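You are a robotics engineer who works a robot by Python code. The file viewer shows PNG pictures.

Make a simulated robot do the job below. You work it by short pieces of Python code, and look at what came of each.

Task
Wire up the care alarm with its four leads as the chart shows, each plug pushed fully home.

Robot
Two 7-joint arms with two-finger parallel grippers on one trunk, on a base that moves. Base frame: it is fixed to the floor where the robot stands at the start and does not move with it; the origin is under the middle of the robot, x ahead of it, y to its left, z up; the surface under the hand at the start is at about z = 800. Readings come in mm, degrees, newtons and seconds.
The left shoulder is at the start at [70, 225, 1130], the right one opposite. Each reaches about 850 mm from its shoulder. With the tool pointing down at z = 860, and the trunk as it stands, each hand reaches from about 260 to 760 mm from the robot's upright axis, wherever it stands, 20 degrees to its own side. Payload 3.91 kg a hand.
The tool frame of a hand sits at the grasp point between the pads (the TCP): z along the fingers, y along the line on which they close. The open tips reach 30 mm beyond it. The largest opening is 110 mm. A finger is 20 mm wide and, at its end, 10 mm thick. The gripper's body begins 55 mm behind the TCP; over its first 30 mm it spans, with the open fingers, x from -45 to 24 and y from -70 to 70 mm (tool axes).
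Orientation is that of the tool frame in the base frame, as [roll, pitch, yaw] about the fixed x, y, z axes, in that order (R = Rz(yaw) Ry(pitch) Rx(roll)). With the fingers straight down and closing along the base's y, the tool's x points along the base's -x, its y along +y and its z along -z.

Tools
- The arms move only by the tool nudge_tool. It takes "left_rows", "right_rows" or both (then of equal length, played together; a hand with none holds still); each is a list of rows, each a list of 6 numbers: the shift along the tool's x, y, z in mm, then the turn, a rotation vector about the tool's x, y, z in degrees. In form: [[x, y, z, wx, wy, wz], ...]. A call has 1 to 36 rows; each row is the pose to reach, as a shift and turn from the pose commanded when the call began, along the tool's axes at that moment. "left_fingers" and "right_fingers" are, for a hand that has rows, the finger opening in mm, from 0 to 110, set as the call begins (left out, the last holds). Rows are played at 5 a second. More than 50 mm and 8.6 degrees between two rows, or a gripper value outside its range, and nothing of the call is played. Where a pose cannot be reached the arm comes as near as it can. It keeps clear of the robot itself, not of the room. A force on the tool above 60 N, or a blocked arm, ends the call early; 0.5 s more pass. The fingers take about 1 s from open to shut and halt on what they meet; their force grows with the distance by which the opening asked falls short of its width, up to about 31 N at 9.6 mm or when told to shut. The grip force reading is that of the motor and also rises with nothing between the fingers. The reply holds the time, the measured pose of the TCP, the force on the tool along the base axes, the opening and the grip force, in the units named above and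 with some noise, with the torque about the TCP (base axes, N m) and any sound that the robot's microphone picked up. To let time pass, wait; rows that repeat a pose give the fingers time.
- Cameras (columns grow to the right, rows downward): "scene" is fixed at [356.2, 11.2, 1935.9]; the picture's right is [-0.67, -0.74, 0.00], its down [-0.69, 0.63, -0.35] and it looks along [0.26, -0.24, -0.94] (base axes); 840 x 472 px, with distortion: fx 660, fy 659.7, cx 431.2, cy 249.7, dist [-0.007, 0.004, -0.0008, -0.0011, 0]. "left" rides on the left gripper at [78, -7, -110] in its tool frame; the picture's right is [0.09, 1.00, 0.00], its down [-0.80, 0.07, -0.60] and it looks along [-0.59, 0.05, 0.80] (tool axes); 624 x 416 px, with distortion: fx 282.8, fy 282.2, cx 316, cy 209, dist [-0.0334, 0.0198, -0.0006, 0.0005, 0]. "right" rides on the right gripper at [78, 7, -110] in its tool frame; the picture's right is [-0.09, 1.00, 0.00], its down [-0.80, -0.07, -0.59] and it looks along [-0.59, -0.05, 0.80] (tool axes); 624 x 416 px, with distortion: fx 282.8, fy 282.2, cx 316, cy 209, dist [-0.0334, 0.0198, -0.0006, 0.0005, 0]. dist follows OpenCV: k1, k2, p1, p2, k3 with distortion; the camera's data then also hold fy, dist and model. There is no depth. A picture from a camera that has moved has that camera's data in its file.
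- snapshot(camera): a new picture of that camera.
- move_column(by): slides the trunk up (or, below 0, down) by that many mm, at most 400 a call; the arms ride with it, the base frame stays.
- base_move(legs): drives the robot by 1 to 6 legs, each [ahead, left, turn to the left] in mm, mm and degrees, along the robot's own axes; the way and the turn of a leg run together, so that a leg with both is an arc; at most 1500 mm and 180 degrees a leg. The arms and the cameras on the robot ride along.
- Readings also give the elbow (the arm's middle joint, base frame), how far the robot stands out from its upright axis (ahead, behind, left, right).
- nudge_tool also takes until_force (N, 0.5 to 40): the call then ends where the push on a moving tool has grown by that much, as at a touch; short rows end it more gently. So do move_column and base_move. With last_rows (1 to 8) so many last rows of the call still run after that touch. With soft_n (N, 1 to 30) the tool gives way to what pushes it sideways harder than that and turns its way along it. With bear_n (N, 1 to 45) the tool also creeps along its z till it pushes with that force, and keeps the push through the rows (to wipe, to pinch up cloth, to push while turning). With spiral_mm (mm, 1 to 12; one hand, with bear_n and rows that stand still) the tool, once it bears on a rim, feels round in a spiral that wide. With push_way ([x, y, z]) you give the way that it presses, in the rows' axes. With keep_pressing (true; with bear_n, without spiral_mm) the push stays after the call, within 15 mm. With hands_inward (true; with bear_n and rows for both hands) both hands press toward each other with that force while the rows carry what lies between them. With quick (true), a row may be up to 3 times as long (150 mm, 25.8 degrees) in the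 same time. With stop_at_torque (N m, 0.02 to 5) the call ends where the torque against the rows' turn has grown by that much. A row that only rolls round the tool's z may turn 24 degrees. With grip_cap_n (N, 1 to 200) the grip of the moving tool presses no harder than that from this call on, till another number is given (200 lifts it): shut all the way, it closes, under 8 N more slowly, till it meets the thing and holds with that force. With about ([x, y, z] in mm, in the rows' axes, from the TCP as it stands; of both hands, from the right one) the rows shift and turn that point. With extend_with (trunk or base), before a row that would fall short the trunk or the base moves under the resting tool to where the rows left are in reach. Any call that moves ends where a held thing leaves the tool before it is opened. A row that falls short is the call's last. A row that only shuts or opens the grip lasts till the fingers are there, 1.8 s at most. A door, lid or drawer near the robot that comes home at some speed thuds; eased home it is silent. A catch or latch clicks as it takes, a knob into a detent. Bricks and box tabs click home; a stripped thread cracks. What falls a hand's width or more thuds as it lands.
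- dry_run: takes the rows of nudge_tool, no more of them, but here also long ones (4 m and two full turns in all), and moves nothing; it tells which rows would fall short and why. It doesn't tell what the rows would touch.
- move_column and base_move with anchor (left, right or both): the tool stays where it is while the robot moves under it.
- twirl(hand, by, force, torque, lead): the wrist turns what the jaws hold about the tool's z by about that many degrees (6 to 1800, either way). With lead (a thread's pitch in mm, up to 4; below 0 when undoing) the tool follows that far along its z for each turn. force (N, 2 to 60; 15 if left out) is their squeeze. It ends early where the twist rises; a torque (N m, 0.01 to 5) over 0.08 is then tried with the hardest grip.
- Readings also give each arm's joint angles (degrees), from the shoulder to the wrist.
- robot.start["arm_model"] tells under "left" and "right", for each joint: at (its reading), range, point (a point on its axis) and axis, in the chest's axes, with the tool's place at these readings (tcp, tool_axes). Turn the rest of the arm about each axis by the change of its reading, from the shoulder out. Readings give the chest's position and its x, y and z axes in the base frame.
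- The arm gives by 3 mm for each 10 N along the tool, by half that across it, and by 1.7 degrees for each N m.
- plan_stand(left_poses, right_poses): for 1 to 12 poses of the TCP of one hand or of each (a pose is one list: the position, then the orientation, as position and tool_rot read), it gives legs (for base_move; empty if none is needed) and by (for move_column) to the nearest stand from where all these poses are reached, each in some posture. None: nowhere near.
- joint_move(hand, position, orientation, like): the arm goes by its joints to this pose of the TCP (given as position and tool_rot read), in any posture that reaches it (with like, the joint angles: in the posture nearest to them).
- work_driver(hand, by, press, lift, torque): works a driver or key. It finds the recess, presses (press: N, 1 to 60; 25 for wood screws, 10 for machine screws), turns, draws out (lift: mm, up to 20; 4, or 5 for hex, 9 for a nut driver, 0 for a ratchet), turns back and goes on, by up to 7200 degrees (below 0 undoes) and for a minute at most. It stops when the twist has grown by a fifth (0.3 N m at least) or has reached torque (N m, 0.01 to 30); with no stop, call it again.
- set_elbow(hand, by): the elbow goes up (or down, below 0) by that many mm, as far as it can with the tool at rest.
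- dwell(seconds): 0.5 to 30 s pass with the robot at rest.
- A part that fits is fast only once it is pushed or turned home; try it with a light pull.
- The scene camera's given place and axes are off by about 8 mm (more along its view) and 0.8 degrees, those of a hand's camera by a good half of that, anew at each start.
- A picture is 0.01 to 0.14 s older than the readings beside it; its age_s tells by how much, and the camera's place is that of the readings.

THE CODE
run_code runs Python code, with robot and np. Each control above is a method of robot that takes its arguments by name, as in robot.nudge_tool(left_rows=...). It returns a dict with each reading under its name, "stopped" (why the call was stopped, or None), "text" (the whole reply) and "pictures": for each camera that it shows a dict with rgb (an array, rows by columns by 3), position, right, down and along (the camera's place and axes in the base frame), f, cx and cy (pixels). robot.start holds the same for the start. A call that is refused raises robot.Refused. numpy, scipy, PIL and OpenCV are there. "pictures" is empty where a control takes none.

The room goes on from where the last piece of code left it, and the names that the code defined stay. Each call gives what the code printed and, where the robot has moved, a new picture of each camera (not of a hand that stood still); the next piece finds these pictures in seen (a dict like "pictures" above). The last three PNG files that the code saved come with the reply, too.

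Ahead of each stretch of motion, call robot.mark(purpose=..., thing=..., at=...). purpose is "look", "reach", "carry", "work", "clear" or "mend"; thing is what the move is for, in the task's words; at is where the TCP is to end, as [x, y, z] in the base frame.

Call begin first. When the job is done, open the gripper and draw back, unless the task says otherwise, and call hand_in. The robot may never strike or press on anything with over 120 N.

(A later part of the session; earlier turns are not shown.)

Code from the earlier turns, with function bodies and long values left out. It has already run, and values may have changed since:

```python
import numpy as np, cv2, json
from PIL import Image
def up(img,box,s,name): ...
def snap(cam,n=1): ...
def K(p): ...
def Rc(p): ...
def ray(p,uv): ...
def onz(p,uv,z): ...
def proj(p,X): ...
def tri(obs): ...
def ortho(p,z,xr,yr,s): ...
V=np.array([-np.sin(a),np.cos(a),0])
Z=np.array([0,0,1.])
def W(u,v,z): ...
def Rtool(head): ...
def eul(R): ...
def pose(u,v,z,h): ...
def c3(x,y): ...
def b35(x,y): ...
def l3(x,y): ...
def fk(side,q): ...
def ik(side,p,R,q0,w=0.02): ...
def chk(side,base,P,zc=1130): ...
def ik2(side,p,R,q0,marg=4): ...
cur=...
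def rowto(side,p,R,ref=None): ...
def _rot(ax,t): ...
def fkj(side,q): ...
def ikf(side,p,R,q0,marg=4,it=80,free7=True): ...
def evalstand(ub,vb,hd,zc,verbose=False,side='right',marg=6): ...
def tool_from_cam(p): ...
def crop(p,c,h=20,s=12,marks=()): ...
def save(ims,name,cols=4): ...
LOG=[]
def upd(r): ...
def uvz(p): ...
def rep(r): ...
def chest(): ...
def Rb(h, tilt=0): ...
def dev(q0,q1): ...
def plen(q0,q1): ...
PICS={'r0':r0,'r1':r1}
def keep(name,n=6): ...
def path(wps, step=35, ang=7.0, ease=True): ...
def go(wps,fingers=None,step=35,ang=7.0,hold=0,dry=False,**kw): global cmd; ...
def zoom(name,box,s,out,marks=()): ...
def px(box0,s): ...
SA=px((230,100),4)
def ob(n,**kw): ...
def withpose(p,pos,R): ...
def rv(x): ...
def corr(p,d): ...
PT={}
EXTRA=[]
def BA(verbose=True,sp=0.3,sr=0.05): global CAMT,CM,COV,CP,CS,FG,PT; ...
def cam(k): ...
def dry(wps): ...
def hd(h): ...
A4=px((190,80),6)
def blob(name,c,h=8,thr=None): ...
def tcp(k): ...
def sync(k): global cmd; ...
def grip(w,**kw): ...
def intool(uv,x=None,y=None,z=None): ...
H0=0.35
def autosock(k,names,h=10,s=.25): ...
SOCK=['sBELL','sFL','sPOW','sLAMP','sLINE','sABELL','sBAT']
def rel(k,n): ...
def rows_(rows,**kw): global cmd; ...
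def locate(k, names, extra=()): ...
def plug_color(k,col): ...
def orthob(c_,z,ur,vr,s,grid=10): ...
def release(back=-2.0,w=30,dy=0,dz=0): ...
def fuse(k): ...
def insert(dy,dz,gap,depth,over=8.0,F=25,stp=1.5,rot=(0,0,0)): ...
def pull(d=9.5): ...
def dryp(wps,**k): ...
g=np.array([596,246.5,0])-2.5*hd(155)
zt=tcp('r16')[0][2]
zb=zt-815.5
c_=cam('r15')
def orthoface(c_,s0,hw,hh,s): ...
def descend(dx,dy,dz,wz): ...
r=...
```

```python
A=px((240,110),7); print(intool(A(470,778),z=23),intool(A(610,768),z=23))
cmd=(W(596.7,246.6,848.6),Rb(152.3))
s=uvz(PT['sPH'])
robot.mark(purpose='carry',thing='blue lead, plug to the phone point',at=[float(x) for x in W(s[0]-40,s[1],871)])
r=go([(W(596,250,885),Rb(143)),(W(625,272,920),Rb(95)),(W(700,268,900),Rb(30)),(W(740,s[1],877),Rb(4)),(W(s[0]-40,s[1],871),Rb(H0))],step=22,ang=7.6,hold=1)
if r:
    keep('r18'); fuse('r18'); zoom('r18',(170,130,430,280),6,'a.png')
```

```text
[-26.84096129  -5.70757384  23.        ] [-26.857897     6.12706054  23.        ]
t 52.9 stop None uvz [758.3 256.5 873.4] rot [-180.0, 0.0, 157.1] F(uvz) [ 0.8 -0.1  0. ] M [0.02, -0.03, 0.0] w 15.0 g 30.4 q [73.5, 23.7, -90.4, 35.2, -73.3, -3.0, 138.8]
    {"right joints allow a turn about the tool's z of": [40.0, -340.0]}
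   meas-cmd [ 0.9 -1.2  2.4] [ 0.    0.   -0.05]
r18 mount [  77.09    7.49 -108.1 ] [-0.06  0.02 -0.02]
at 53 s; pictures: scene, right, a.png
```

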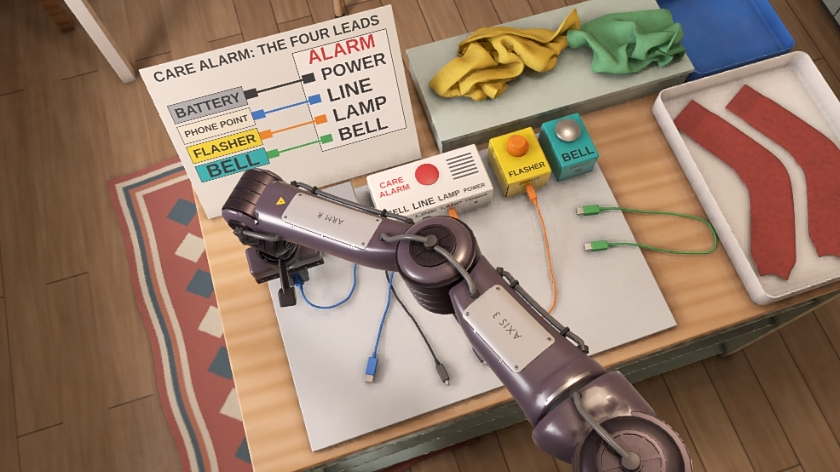

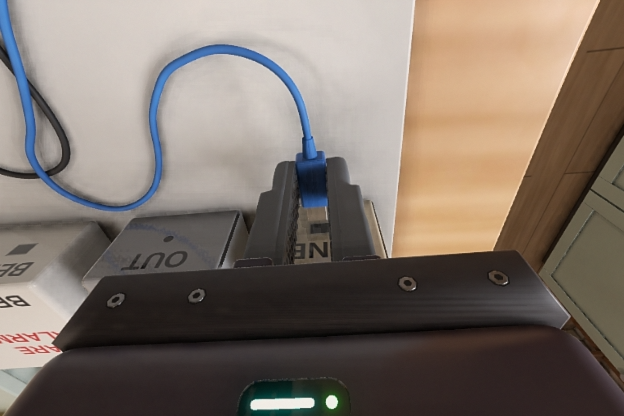

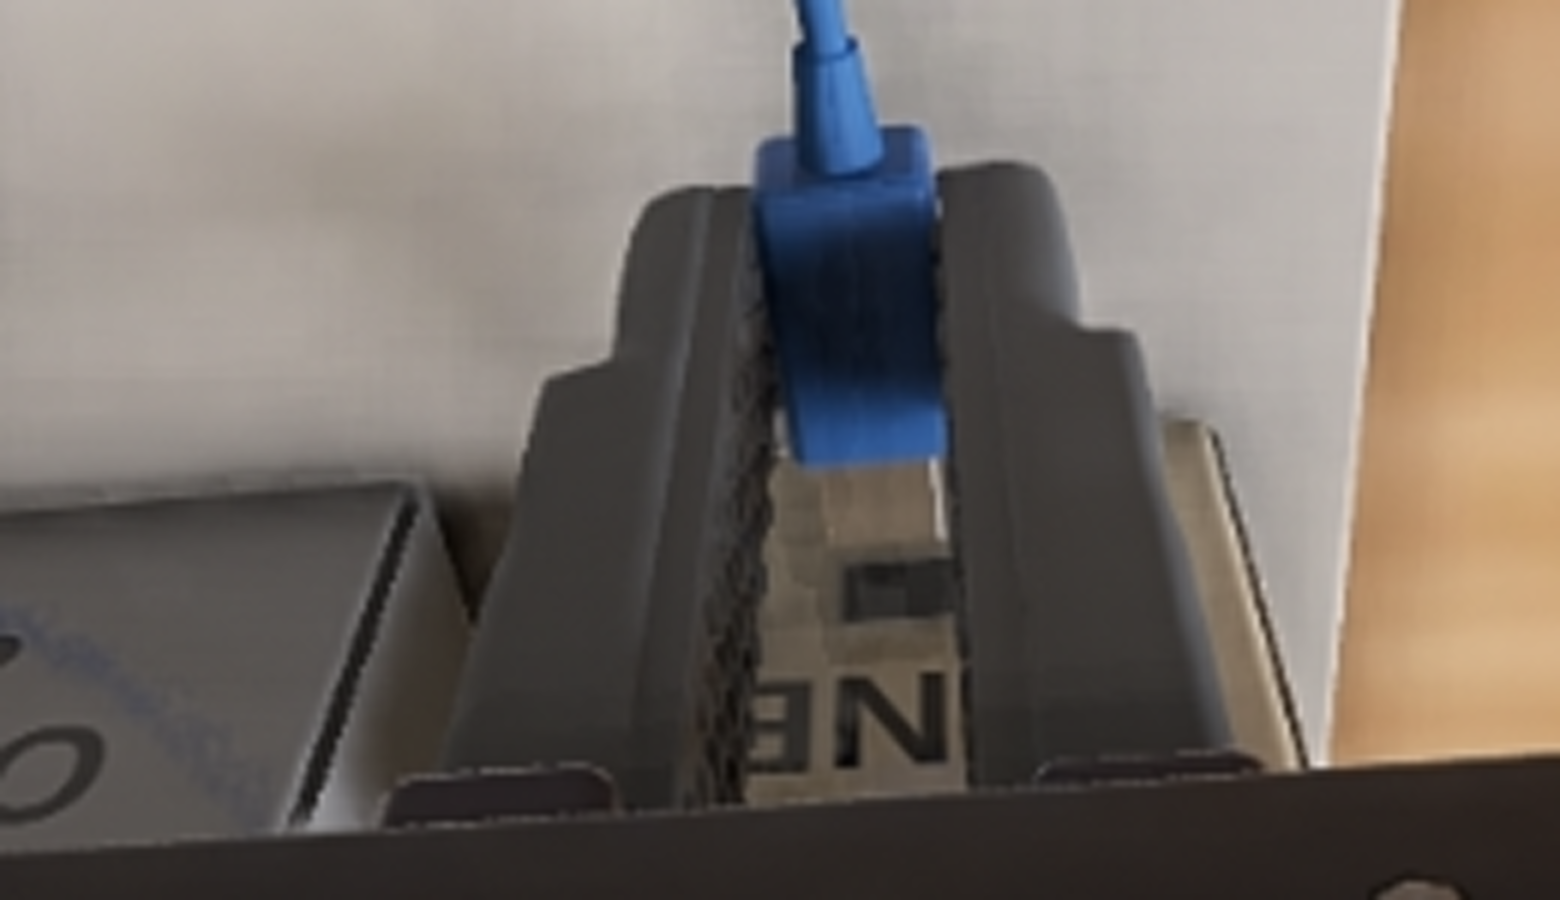

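```python
A=px((170,130),6)
autosock('r18',['sABELL']); b=blob('r18',(168,239),8); print(b); ob('sBAT',r18=b+(.25,))
# the boxes stand in one row
def row_(P):
    n=W(*hd(H0)); return (np.array([P[k]@n for k in SOCK])-np.mean([P[k]@n for k in SOCK]))/.5
EXTRA.append(row_)
BA(verbose=False,sp=.55,sr=.07)
for n in SOCK: print(n,uvz(PT[n]).round(2))
print(uvz(tcp('r18')[0]),eul(tcp('r18')[1]))
n=W(*hd(H0)); d0=np.mean([PT[k]@n for k in SOCK])
def onface(k,uv):
    c_=cam(k); d=ray(c_,uv); o=c_['position']; return o+d*(d0-o@n)/(d@n)
a_,b_=onface('r18',A(843,566)),onface('r18',A(843,625)); print(uvz(a_),uvz(b_))
PT['sPH']=(a_+b_)/2+V*6.75; print(uvz(PT['sPH']),rel('r18','sPH'))
save([orthoface(cam('r18'),PT['sPH'],15,10,16),orthoface(cam('r18'),PT['sBAT'],15,10,16),orthoface(cam('r18'),PT['sABELL'],15,10,16)],'a.png')
```

```text
sABELL r18 [ 20.6 250.1] [ 21.6 248.9]
(np.float64(168.0543138131426), np.float64(238.44892713455522))
cost 38.1 n 146 mount [ 1.96 -3.32  2.47 -0.56  0.09  0.28] +- [0.26 0.44 0.61 0.1  0.09 0.05] scene [-0.73 -2.59  4.51  0.85 -0.33 -0.48] fing [-0.57  1.06  0.05]
sBELL [ 801.32 -291.55  844.08]
sFL [ 800.53 -191.81  843.96]
sPOW [799.7  -88.84 843.87]
sLAMP [799.31 -41.02 843.96]
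sLINE [799.09   7.   843.88]
sABELL [798.99  55.21 843.8 ]
sBAT [797.98 158.65 843.94]
[758.85946739 256.89257408 872.90633816] [1.79980939e+02 1.52999351e-02 1.57113425e+02]
[797.67685757 252.07663383 838.86235726] [797.67608909 252.20243356 848.34906541]
[797.67647333 258.88953369 843.60571134] [-38.82257897   1.70706947  29.31156437]
at 53 s; pictures: a.png
```

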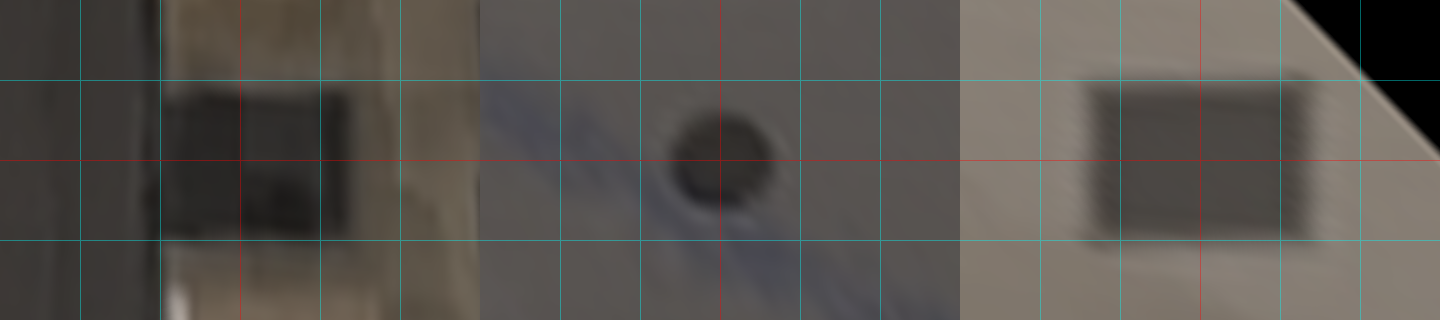

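```python
robot.mark(purpose='work',thing='blue plug into the phone point',at=[float(x) for x in W(782,259,871)])
r=insert(1.5,2.2,11,12,over=8)
keep('r19'); fuse('r19'); locate('r19',['sBAT','sABELL']); print(rel('r19','sPH')); zoom('r19',(240,120,390,270),6,'a.png')
```

```text
t 57.1 stop None uvz [779.5 258.6 872.3] rot [-179.8, -0.9, 156.9] F(uvz) [-18.6  -4.5   8.5] M [-0.01, 0.33, -0.09] w 15.0 g 31.0 q [76.6, 9.5, -125.2, 14.2, -65.3, 31.9, 143.6]
    {"right joints allow a turn about the tool's z of": [30.0, -340.0], 'heard': 'snap'}
r19 mount [  77.1     6.28 -110.13] [ 0.02  0.11 -0.01]
Traceback (most recent call last):
  File "code43", line 4, in <module>
    keep('r19'); fuse('r19'); locate('r19',['sBAT','sABELL']); print(rel('r19','sPH')); zoom('r19',(240,120,390,270),6,'a.png')
                              ~~~~~~^^^^^^^^^^^^^^^^^^^^^^^^^
  File "code30", line 6, in locate
    uv=proj(c0,PT[n])[0]; o.append((PT[n],np.array(blob(k,uv,10 if n in('sPOW','sLAMP','sFL','sBAT') else 20))))
                                                   ~~~~^^^^^^^^^^^^^^^^^^^^^^^^^^^^^^^^^^^^^^^^^^^^^^^^^^^^^^
  File "code24", line 5, in blob
    w=g[y0:y0+2*h+1,x0:x0+2*h+1]; bg=np.median(np.r_[w[0],w[-1],w[:,0],w[:,-1]]); lo=w[h-2:h+3,h-2:h+3].min()
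                                                                ~^^^^^
IndexError: index 0 is out of bounds for axis 1 with size 0
at 57 s; pictures: scene, right, left
```

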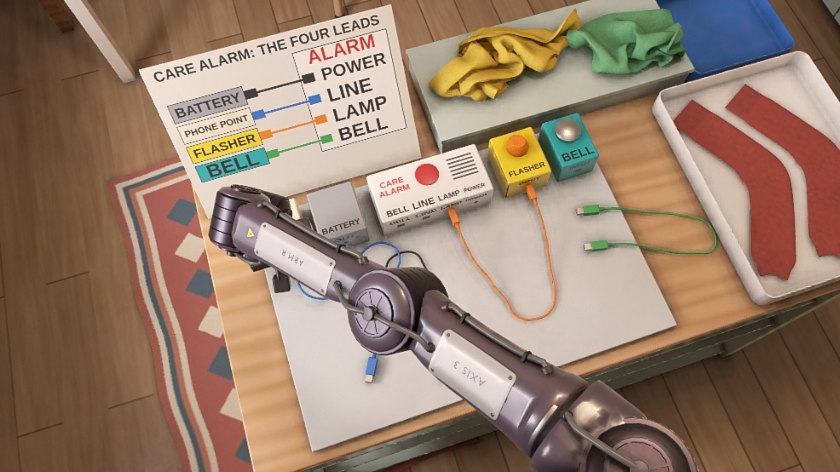

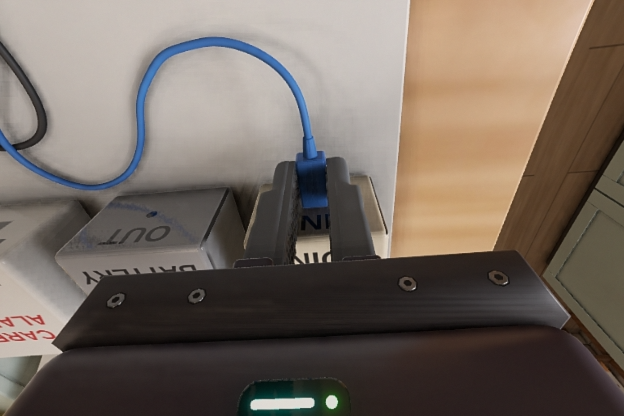

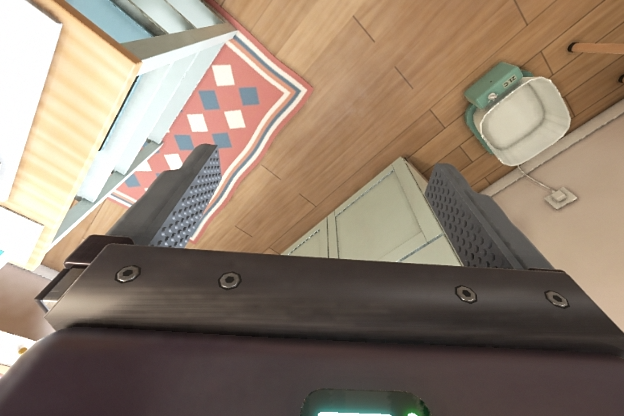

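```python
locate('r19',['sBAT']); print(rel('r19','sPH'), LOG[-1]['chest position'],LOG[-1]['trunk travel left (down, up)'])
save([zoom(k,(270,140,360,260),8,None) for k in('r18','r19')],'a.png')
A=px((240,110),7)
print('body front',intool(A(530,680),z=21.5),'rear bottom',intool(A(495,294),z=32.5))
```

```text
r19 tcp [780.4 258.8 872.7] rot [-179.79   -0.91  156.96] res [0.  0.1]
[-17.72212833   0.16402891  28.78949534] [127.8, 58.6, 1301.0] [-796.0, 144.0]
body front [-15.94651743   0.38638314  21.5       ] rear bottom [12.68671417  0.38392984 32.5       ]
at 57 s; pictures: a.png
```

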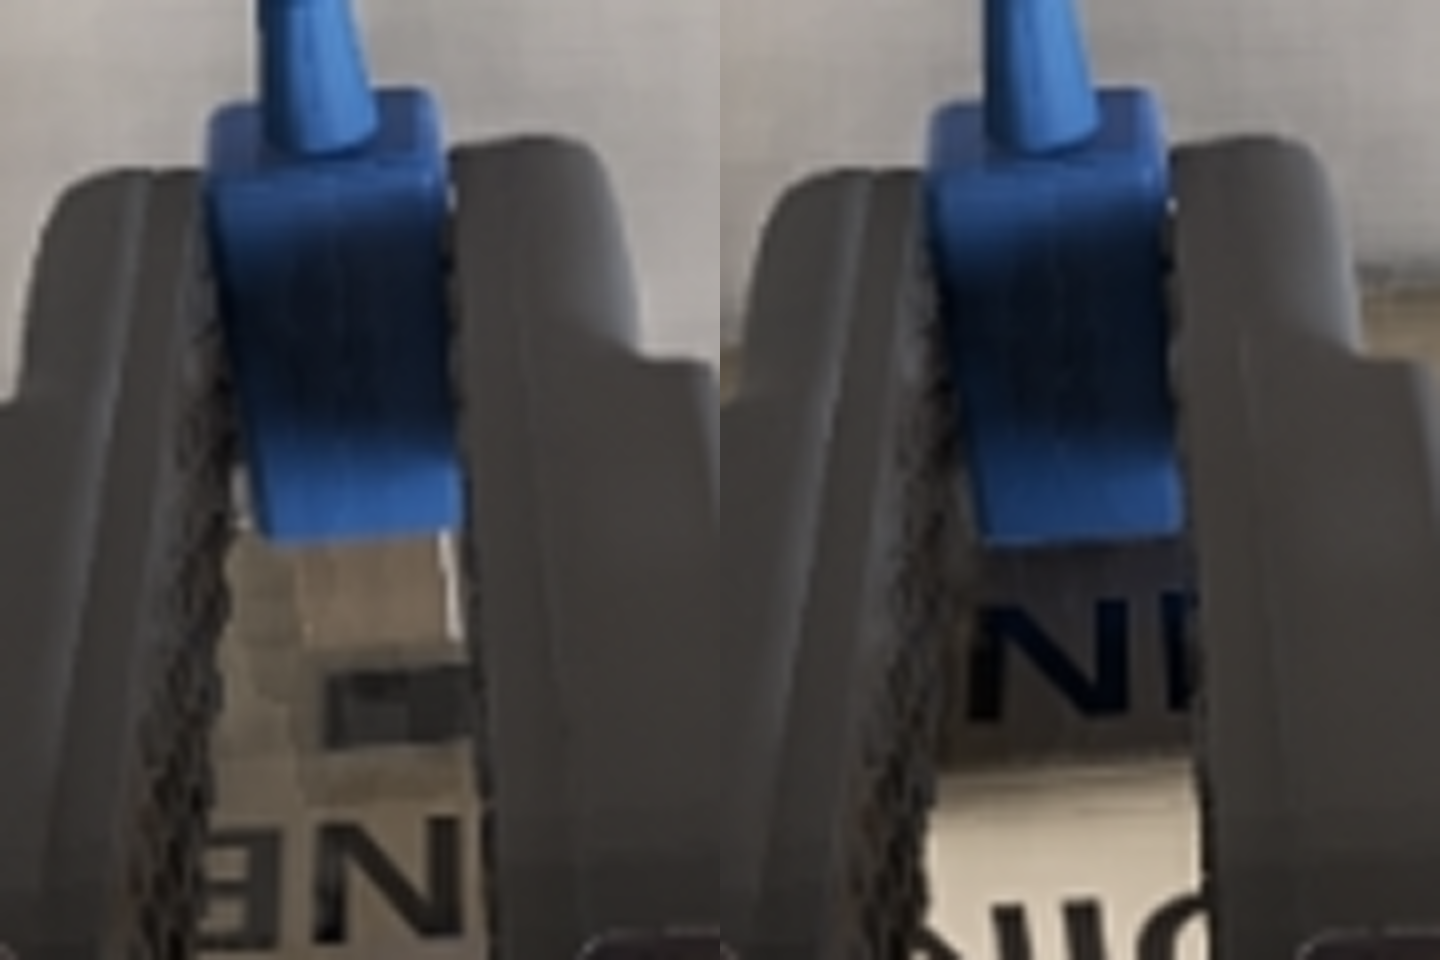

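```python
d=9.5
r=rows_([[d*.4,0,-.8,0,0,0],[d*.8,0,-1.3,0,0,0],[d,0,-1.3,0,0,0],[d,0,-1.3,0,0,0]])
keep('r20'); fuse('r20'); locate('r20',['sBAT']); print(rel('r20','sPH'))
PICS['sc3']=snap('scene',6)
save([orthob(cam('sc3'),826,(500,660),(-40,280),4,grid=20),orthob(cam('sc'),826,(500,660),(-40,280),4,grid=20)],'b.png',cols=1)
```

```text
t 57.9 stop None uvz [779.  258.5 872. ] rot [-179.9, 0.0, 157.0] F(uvz) [-3.  -1.1  2.7] M [-0.03, 0.15, 0.0] w 15.0 g 30.6 q [78.4, 15.8, -115.0, 24.9, -66.6, 19.8, 143.5]
    {"right joints allow a turn about the tool's z of": [40.0, -340.0]}
r20 mount [  76.17    7.02 -110.61] [-0.1  -0.04 -0.05]
r20 tcp [779.9 258.6 872.5] rot [-1.7993e+02  4.0000e-02  1.5706e+02] res [0.  0.1]
[-17.77953583   0.18443553  28.92033532]
at 58 s; pictures: scene, left, b.png
```

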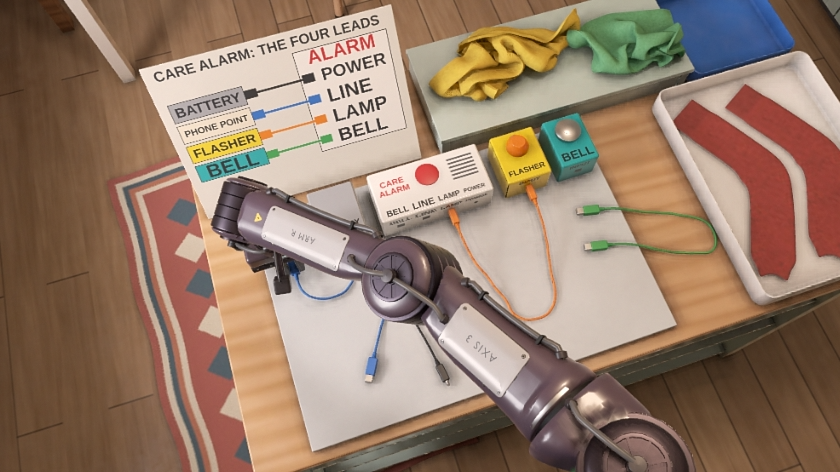

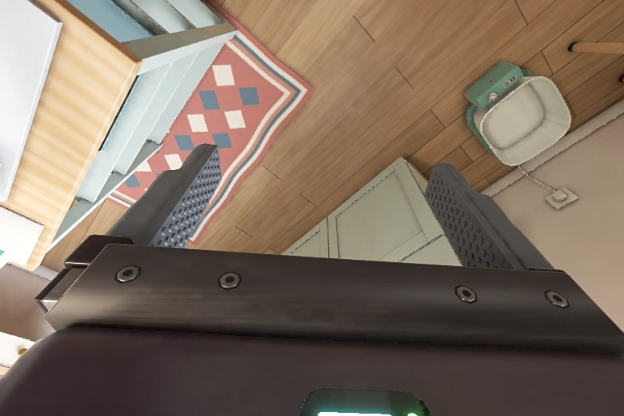

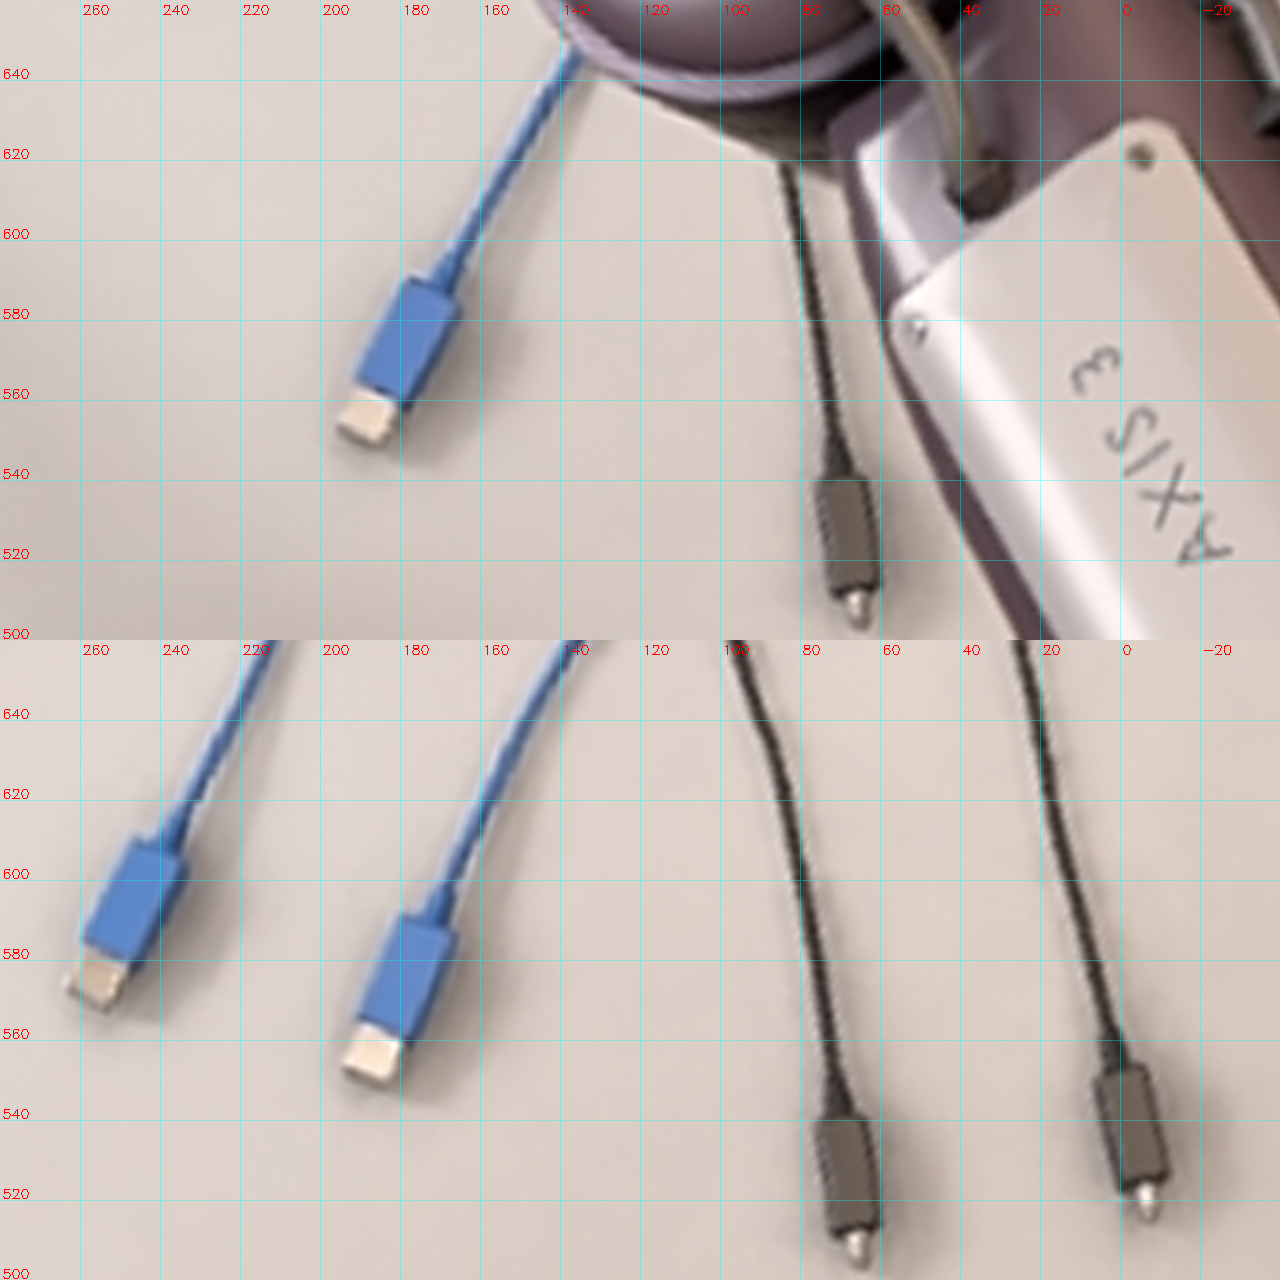

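```python
r=rows_([[3,0,-.5,0,0,0]]*2)
keep('r21'); fuse('r21'); locate('r21',['sBAT']); e=rel('r21','sPH'); print(e)
if e[0]>-18.5 and uvz(np.array(r['right_contact_force']))[0]>1:
    r=release(back=-1.5,w=32)
    cmd=((cur['right'][0]+tcp('r21')[0])/2,Rb(H0))
    g=np.array([575.5,178,0])-2.5*hd(153)
    robot.mark(purpose='reach',thing='blue lead, plug for LINE',at=[float(x) for x in W(g[0],g[1],847)])
    r=go([(W(772,257,900),Rb(2)),(W(700,228,918),Rb(55)),(W(605,185,905),Rb(132)),(W(g[0],g[1],882),Rb(153)),(W(g[0],g[1],866),Rb(153))],step=28,ang=7.6)
    if r: keep('r22'); fuse('r22'); zoom('r22',(190,80,450,270),6,'a.png')
```

```text
t 58.6 stop None uvz [779.7 258.5 871.6] rot [179.9, 0.5, 156.9] F(uvz) [ 4.8 -0.5  0.2] M [-0.03, -0.11, 0.02] w 15.0 g 31.2 q [78.9, 18.1, -113.0, 29.2, -66.3, 16.6, 144.7]
    {"right joints allow a turn about the tool's z of": [60.0, -340.0]}
r21 mount [  78.68    7.75 -111.28] [-0.06 -0.08 -0.04]
r21 tcp [779.7 258.5 872.2] rot [179.9    0.56 156.92] res [-0.  0.]
[-17.73888393   0.23776006  28.78472857]
t 59.8 stop None uvz [776.6 257.3 872.1] rot [179.8, 0.1, 156.9] F(uvz) [-0.1 -0.   0.5] M [0.03, 0.01, 0.04] w 32.0 g 0.1 q [78.7, 18.0, -113.1, 28.6, -66.5, 17.3, 144.3]
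    {"right joints allow a turn about the tool's z of": [60.0, -340.0]}
t 65.4 stop None uvz [576.9 177.8 864.5] rot [179.9, 0.1, -50.4] F(uvz) [0.1 0.3 1. ] M [0.02, 0.01, 0.03] w 32.0 g 0.0 q [89.2, 47.3, -123.1, 102.4, -56.8, -7.4, 28.2]
    {"right joints allow a turn about the tool's z of": [150.0, -210.0]}
   meas-cmd [-0.8  0.9 -1.5] [-0.1 -0.1  0.1]
r22 mount [  78.6     6.45 -109.43] [-0.04  0.08 -0.02]
at 65 s; pictures: scene, right, a.png
```

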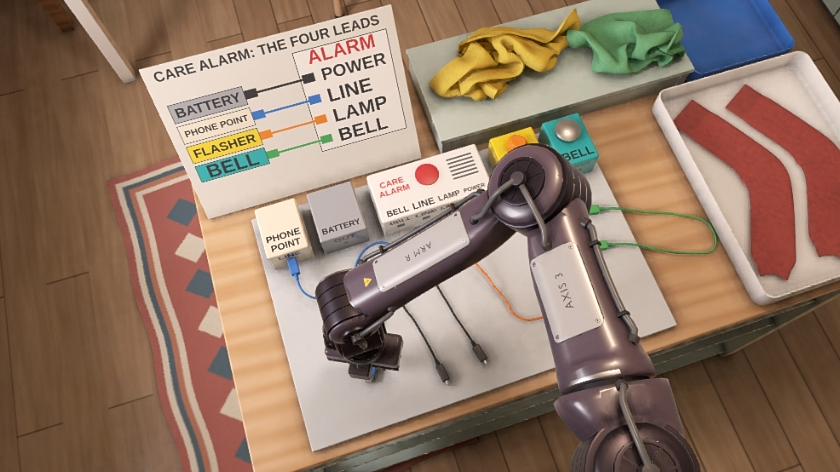

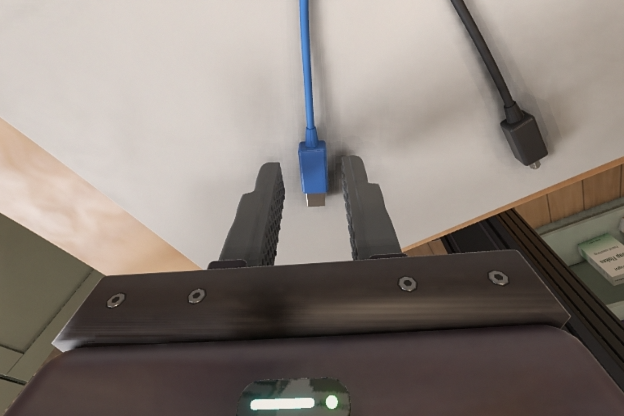

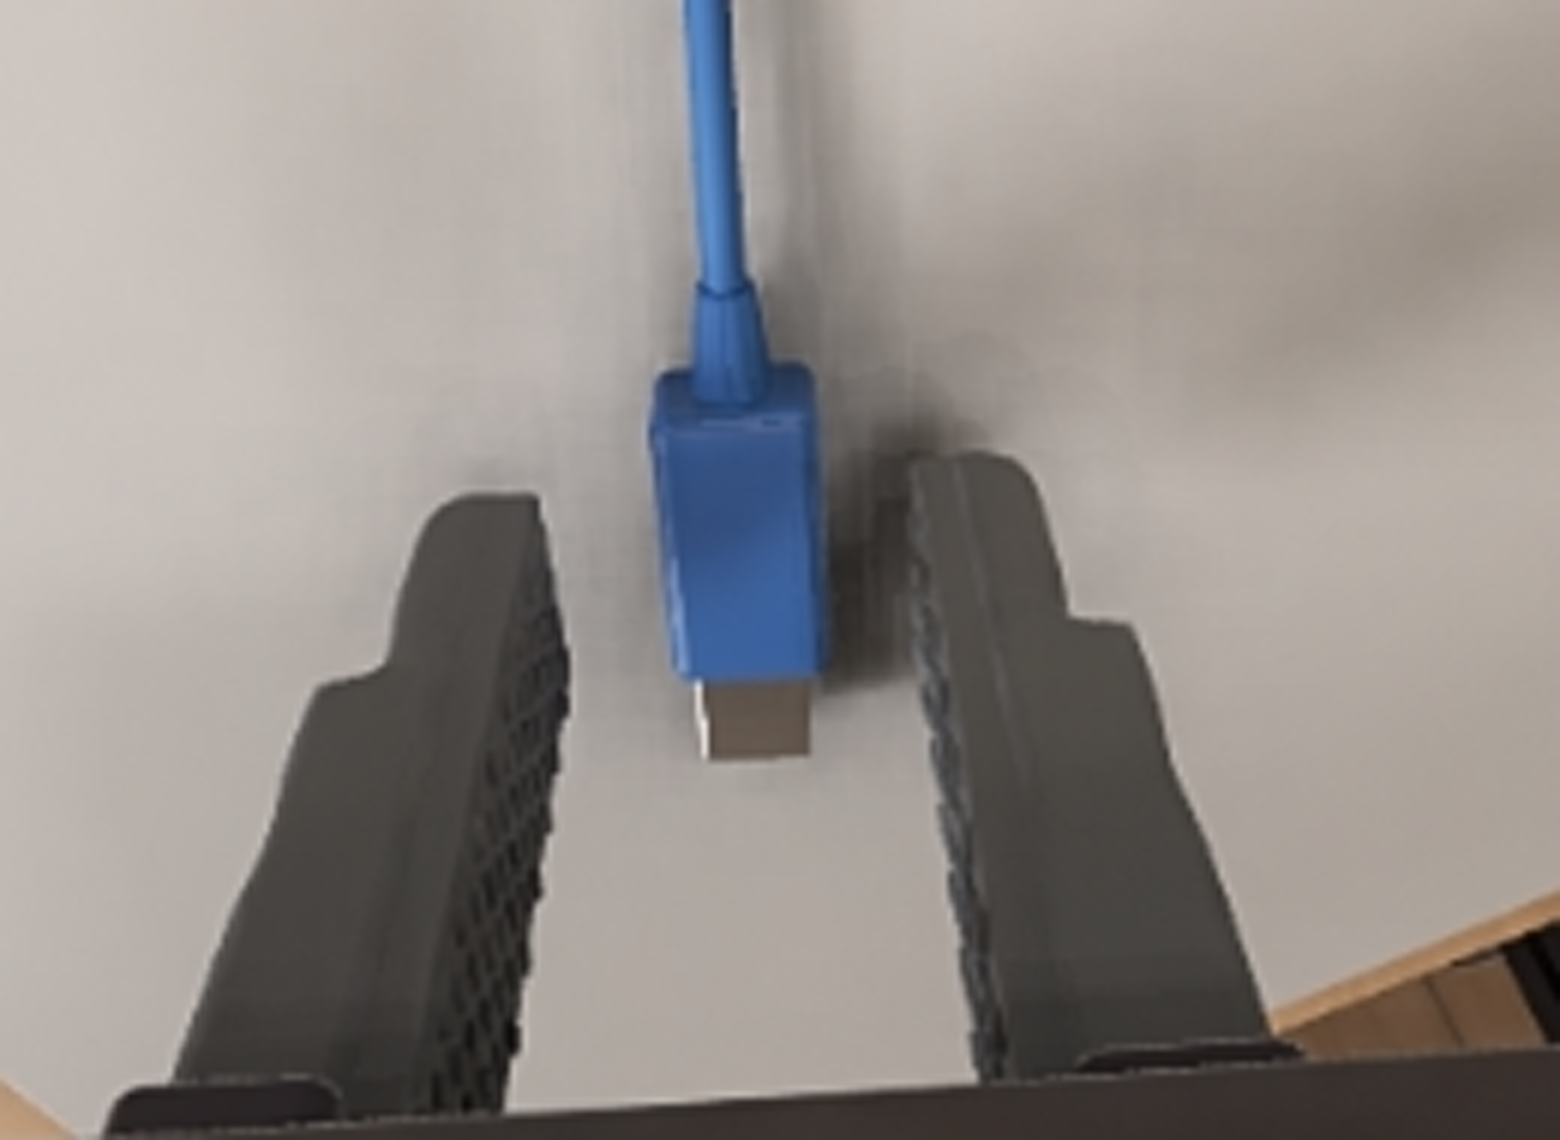

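```python
zt=tcp('r22')[0][2]; zb=zt-814.8; print(zt)
a_=intool(A4(731,367),z=zb-.4); b_=intool(A4(756,758),z=zb-10); print(a_,b_)
wz=np.degrees(np.arctan2(a_[1]-b_[1],a_[0]-b_[0])); print(wz)
r=descend(a_[0]-12.0,(a_[1]*.75+b_[1]*.25),zt-847.2,wz)
if abs(r['right_contact_force'][2])<3:
    r=grip(0); keep('r23'); fuse('r23'); print(uvz(tcp('r23')[0]),eul(tcp('r23')[1])); save([zoom(k,(270,140,360,260),8,None) for k in('r17','r23')],'a.png')
```

```text
864.155520020437
[11.63910667  0.71610976 48.95552002] [-28.55641297  -0.57849878  39.35552002]
1.844732299152627
t 66.4 stop None uvz [575.8 179.4 848.8] rot [-179.8, 0.0, -52.4] F(uvz) [ 1.  -0.6  0.3] M [0.0, 0.01, 0.01] w 32.0 g 0.0 q [86.7, 46.2, -123.2, 100.5, -55.0, -8.6, 29.3]
    {"right joints allow a turn about the tool's z of": [150.0, -210.0]}
t 67.1 stop None uvz [576.2 179.2 849.1] rot [-179.9, 0.0, -52.4] F(uvz) [-0.1 -0.   0.4] M [0.01, 0.01, 0.03] w 14.8 g 30.7 q [86.8, 46.3, -123.1, 100.4, -55.1, -8.5, 29.2]
    {'left_mean force': [-0.06, -0.04, 0.25], 'right_mean force': [-0.09, -0.24, 0.17], "right joints allow a turn about the tool's z of": [150.0, -210.0]}
r23 mount [  79.35    7.4  -108.91] [-0.06  0.08 -0.05]
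[576.92995749 178.48660258 848.49656442] [-1.79931745e+02 -4.11706021e-02 -5.23763706e+01]
at 67 s; pictures: scene, right, a.png
```

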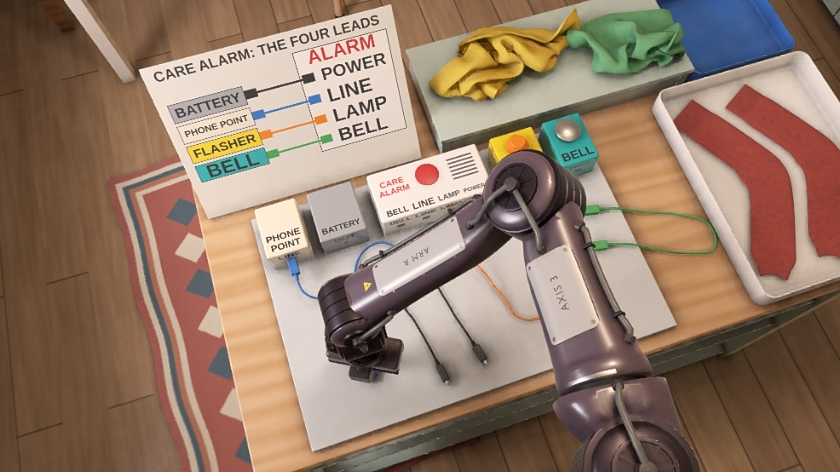

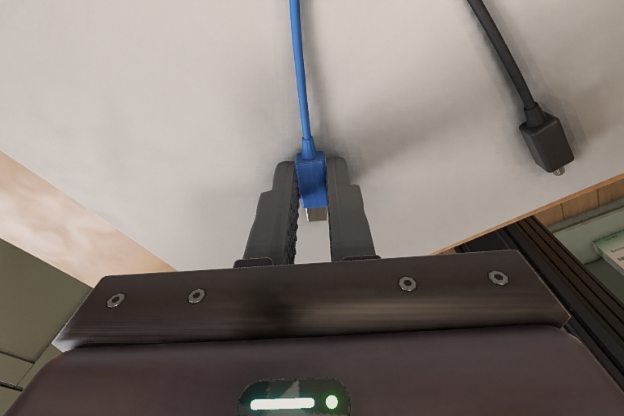

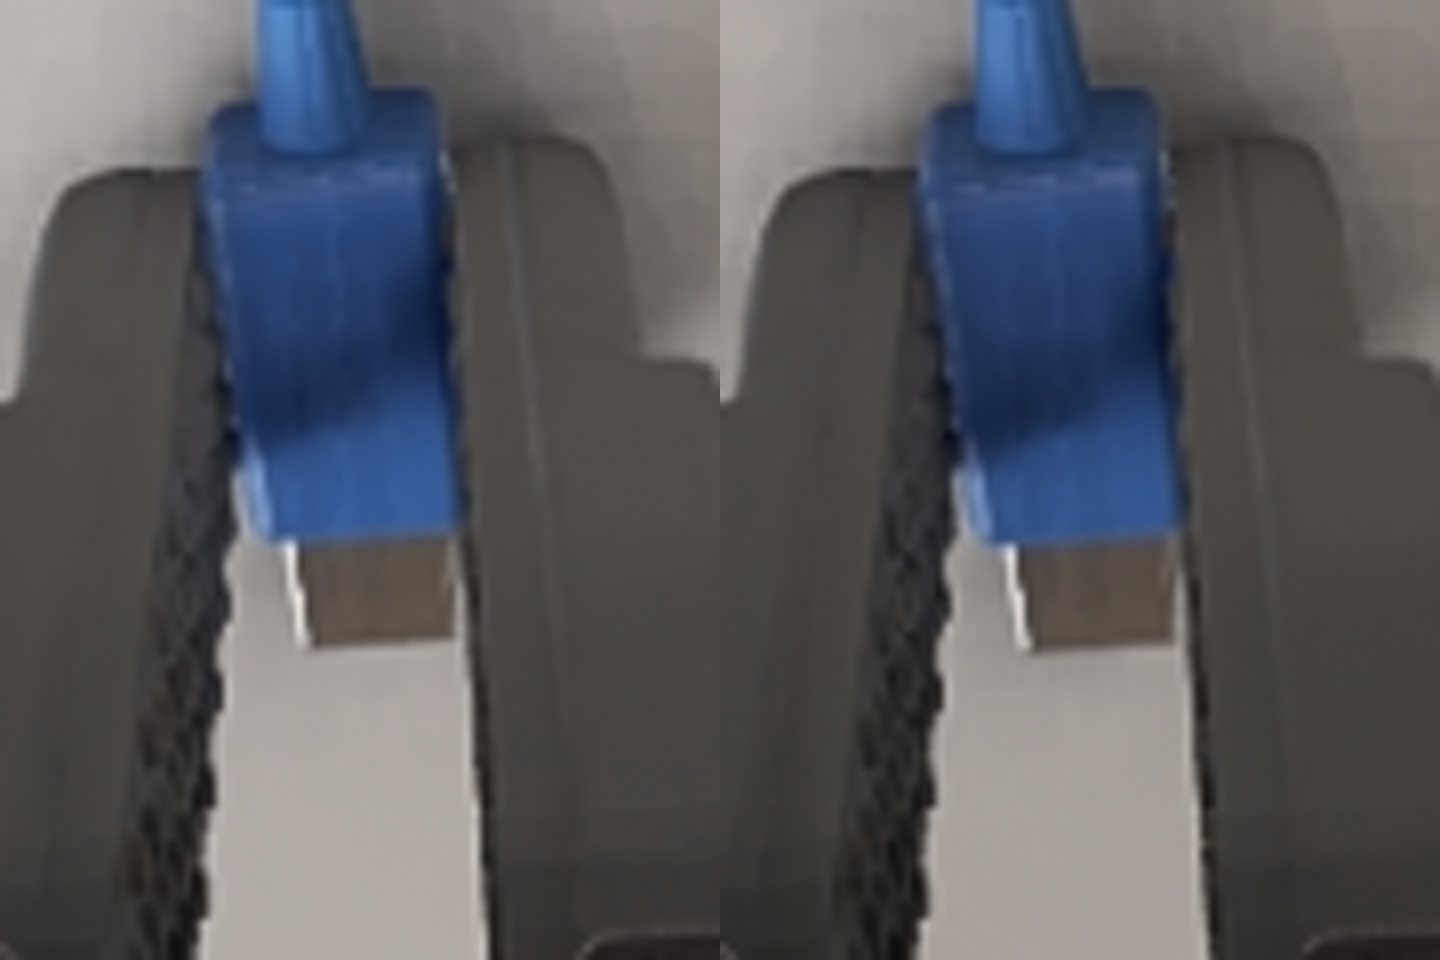

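```python
cmd=(W(576.4,178.9,848.7),Rb(150.9))
s=uvz(PT['sLINE'])
robot.mark(purpose='carry',thing='blue lead, plug to LINE',at=[float(x) for x in W(s[0]-40,s[1],872.3)])
wp=[(W(585,175,905),Rb(146)),(W(625,130,985),Rb(112)),(W(665,55,985),Rb(55)),(W(715,10,915),Rb(12)),(W(745,s[1],879),Rb(2)),(W(s[0]-40,s[1],872.3),Rb(H0))]
r=go(wp,step=30,ang=7.8,hold=1)
if r:
    keep('r24'); fuse('r24'); zoom('r24',(170,130,430,280),6,'a.png')
```

```text
t 72.8 stop None uvz [759.1   5.6 872.6] rot [179.7, 0.1, 157.1] F(uvz) [-0.1 -0.  -0.5] M [0.0, 0.02, -0.02] w 14.8 g 30.8 q [83.6, 65.8, -114.4, 74.4, -59.7, 5.3, 138.3]
    {"right joints allow a turn about the tool's z of": [40.0, -320.0]}
   meas-cmd [-0.  -1.4  0.3] [-0.3  -0.1  -0.05]
r24 mount [  76.5     5.85 -109.9 ] [-0.16  0.13  0.05]
at 73 s; pictures: scene, right, a.png
```

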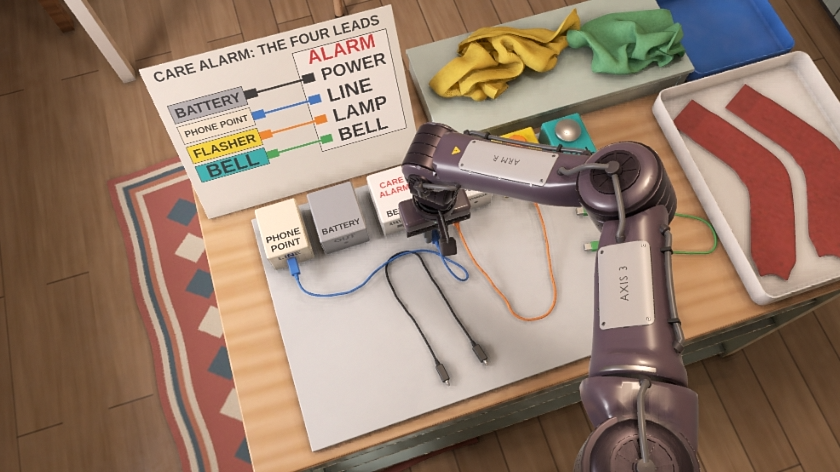

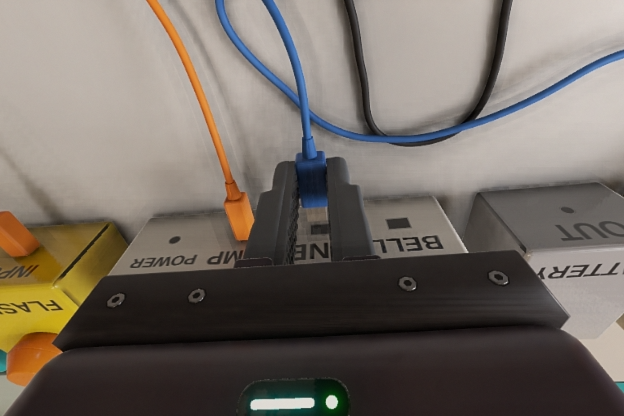

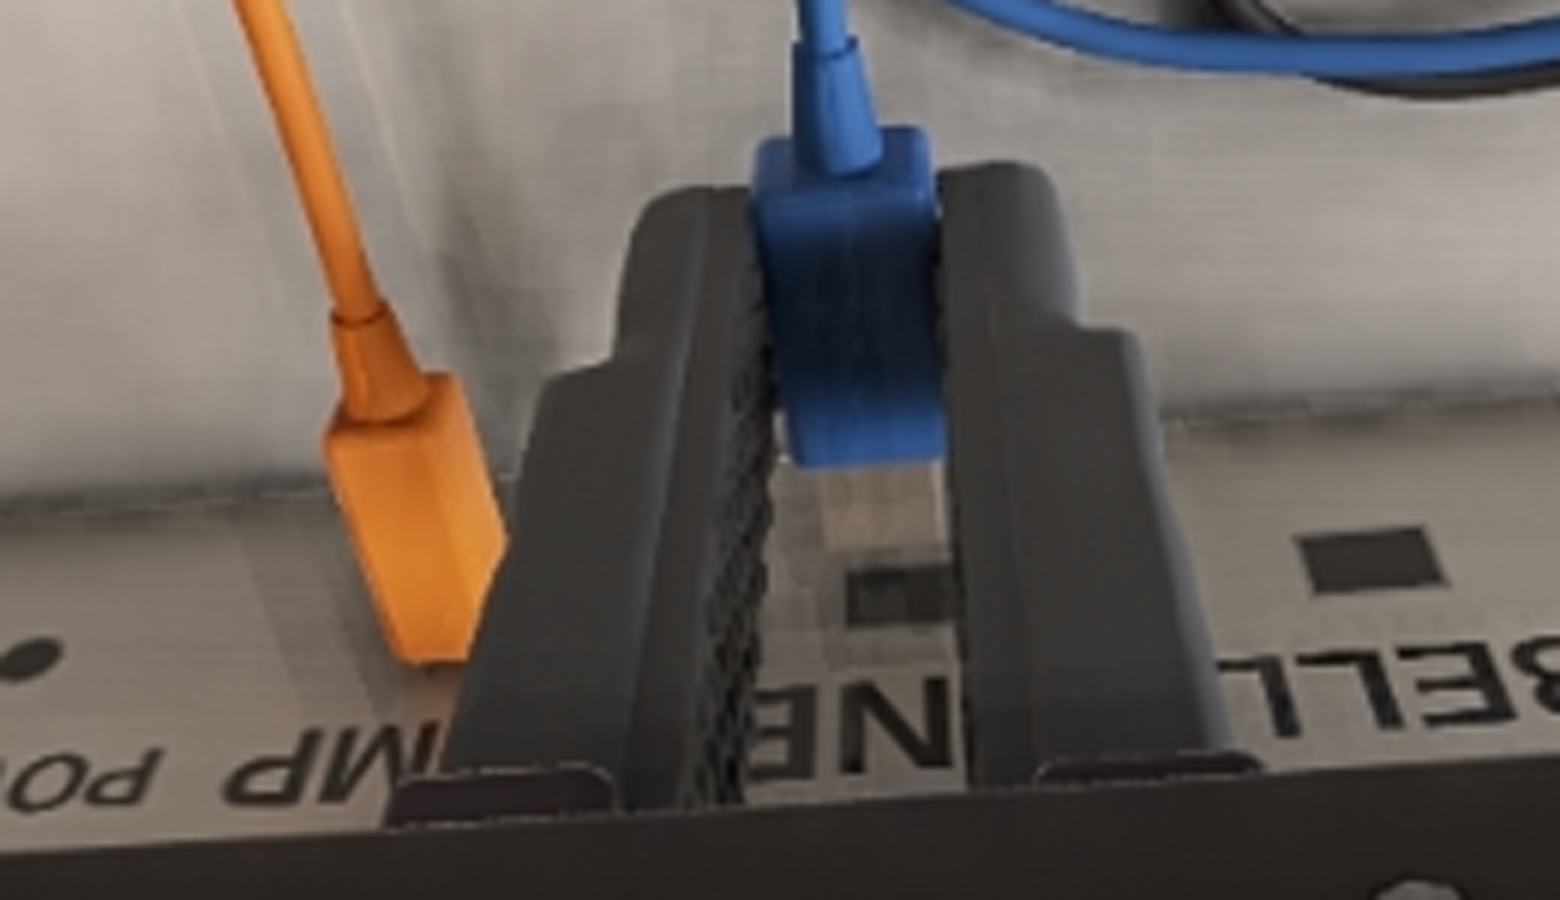

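```python
locate('r24',['sPOW','sABELL','sBAT']); e=rel('r24','sLINE'); print(e)
robot.mark(purpose='work',thing='blue plug into LINE',at=[float(x) for x in W(781.5,7,872)])
assert abs(e[1])<4 and abs(e[2]-28.3)<3
r=insert(e[1]-.2,e[2]-28.3,-e[0]-29,11.4,over=8)
keep('r25'); fuse('r25'); locate('r25',['sPOW','sABELL']); print(rel('r25','sLINE')); zoom('r25',(170,130,430,280),5,'a.png')
```

```text
r24 tcp [760.1   4.8 872.6] rot [1.7960e+02 7.0000e-02 1.5707e+02] res [ 0.1  0.  -0.2  0.   0.   0. ]
[-38.97058695   1.7159403   28.78929879]
t 76.6 stop None uvz [781.8   7.5 871.9] rot [179.8, -0.6, 157.0] F(uvz) [-10.8  -1.4   4.1] M [0.05, 0.19, -0.05] w 14.8 g 30.9 q [82.5, 60.8, -114.2, 65.1, -60.5, 9.5, 135.2]
    {"right joints allow a turn about the tool's z of": [40.0, -320.0], 'heard': 'snap'}
r25 mount [  77.31    7.05 -109.27] [-0.01  0.08 -0.05]
r25 tcp [782.6   7.1 872. ] rot [179.81  -0.6  157.  ] res [ 0.   0.  -0.1  0.1]
[-16.7978919   -0.24764784  27.92915404]
at 77 s; pictures: scene, right, a.png
```

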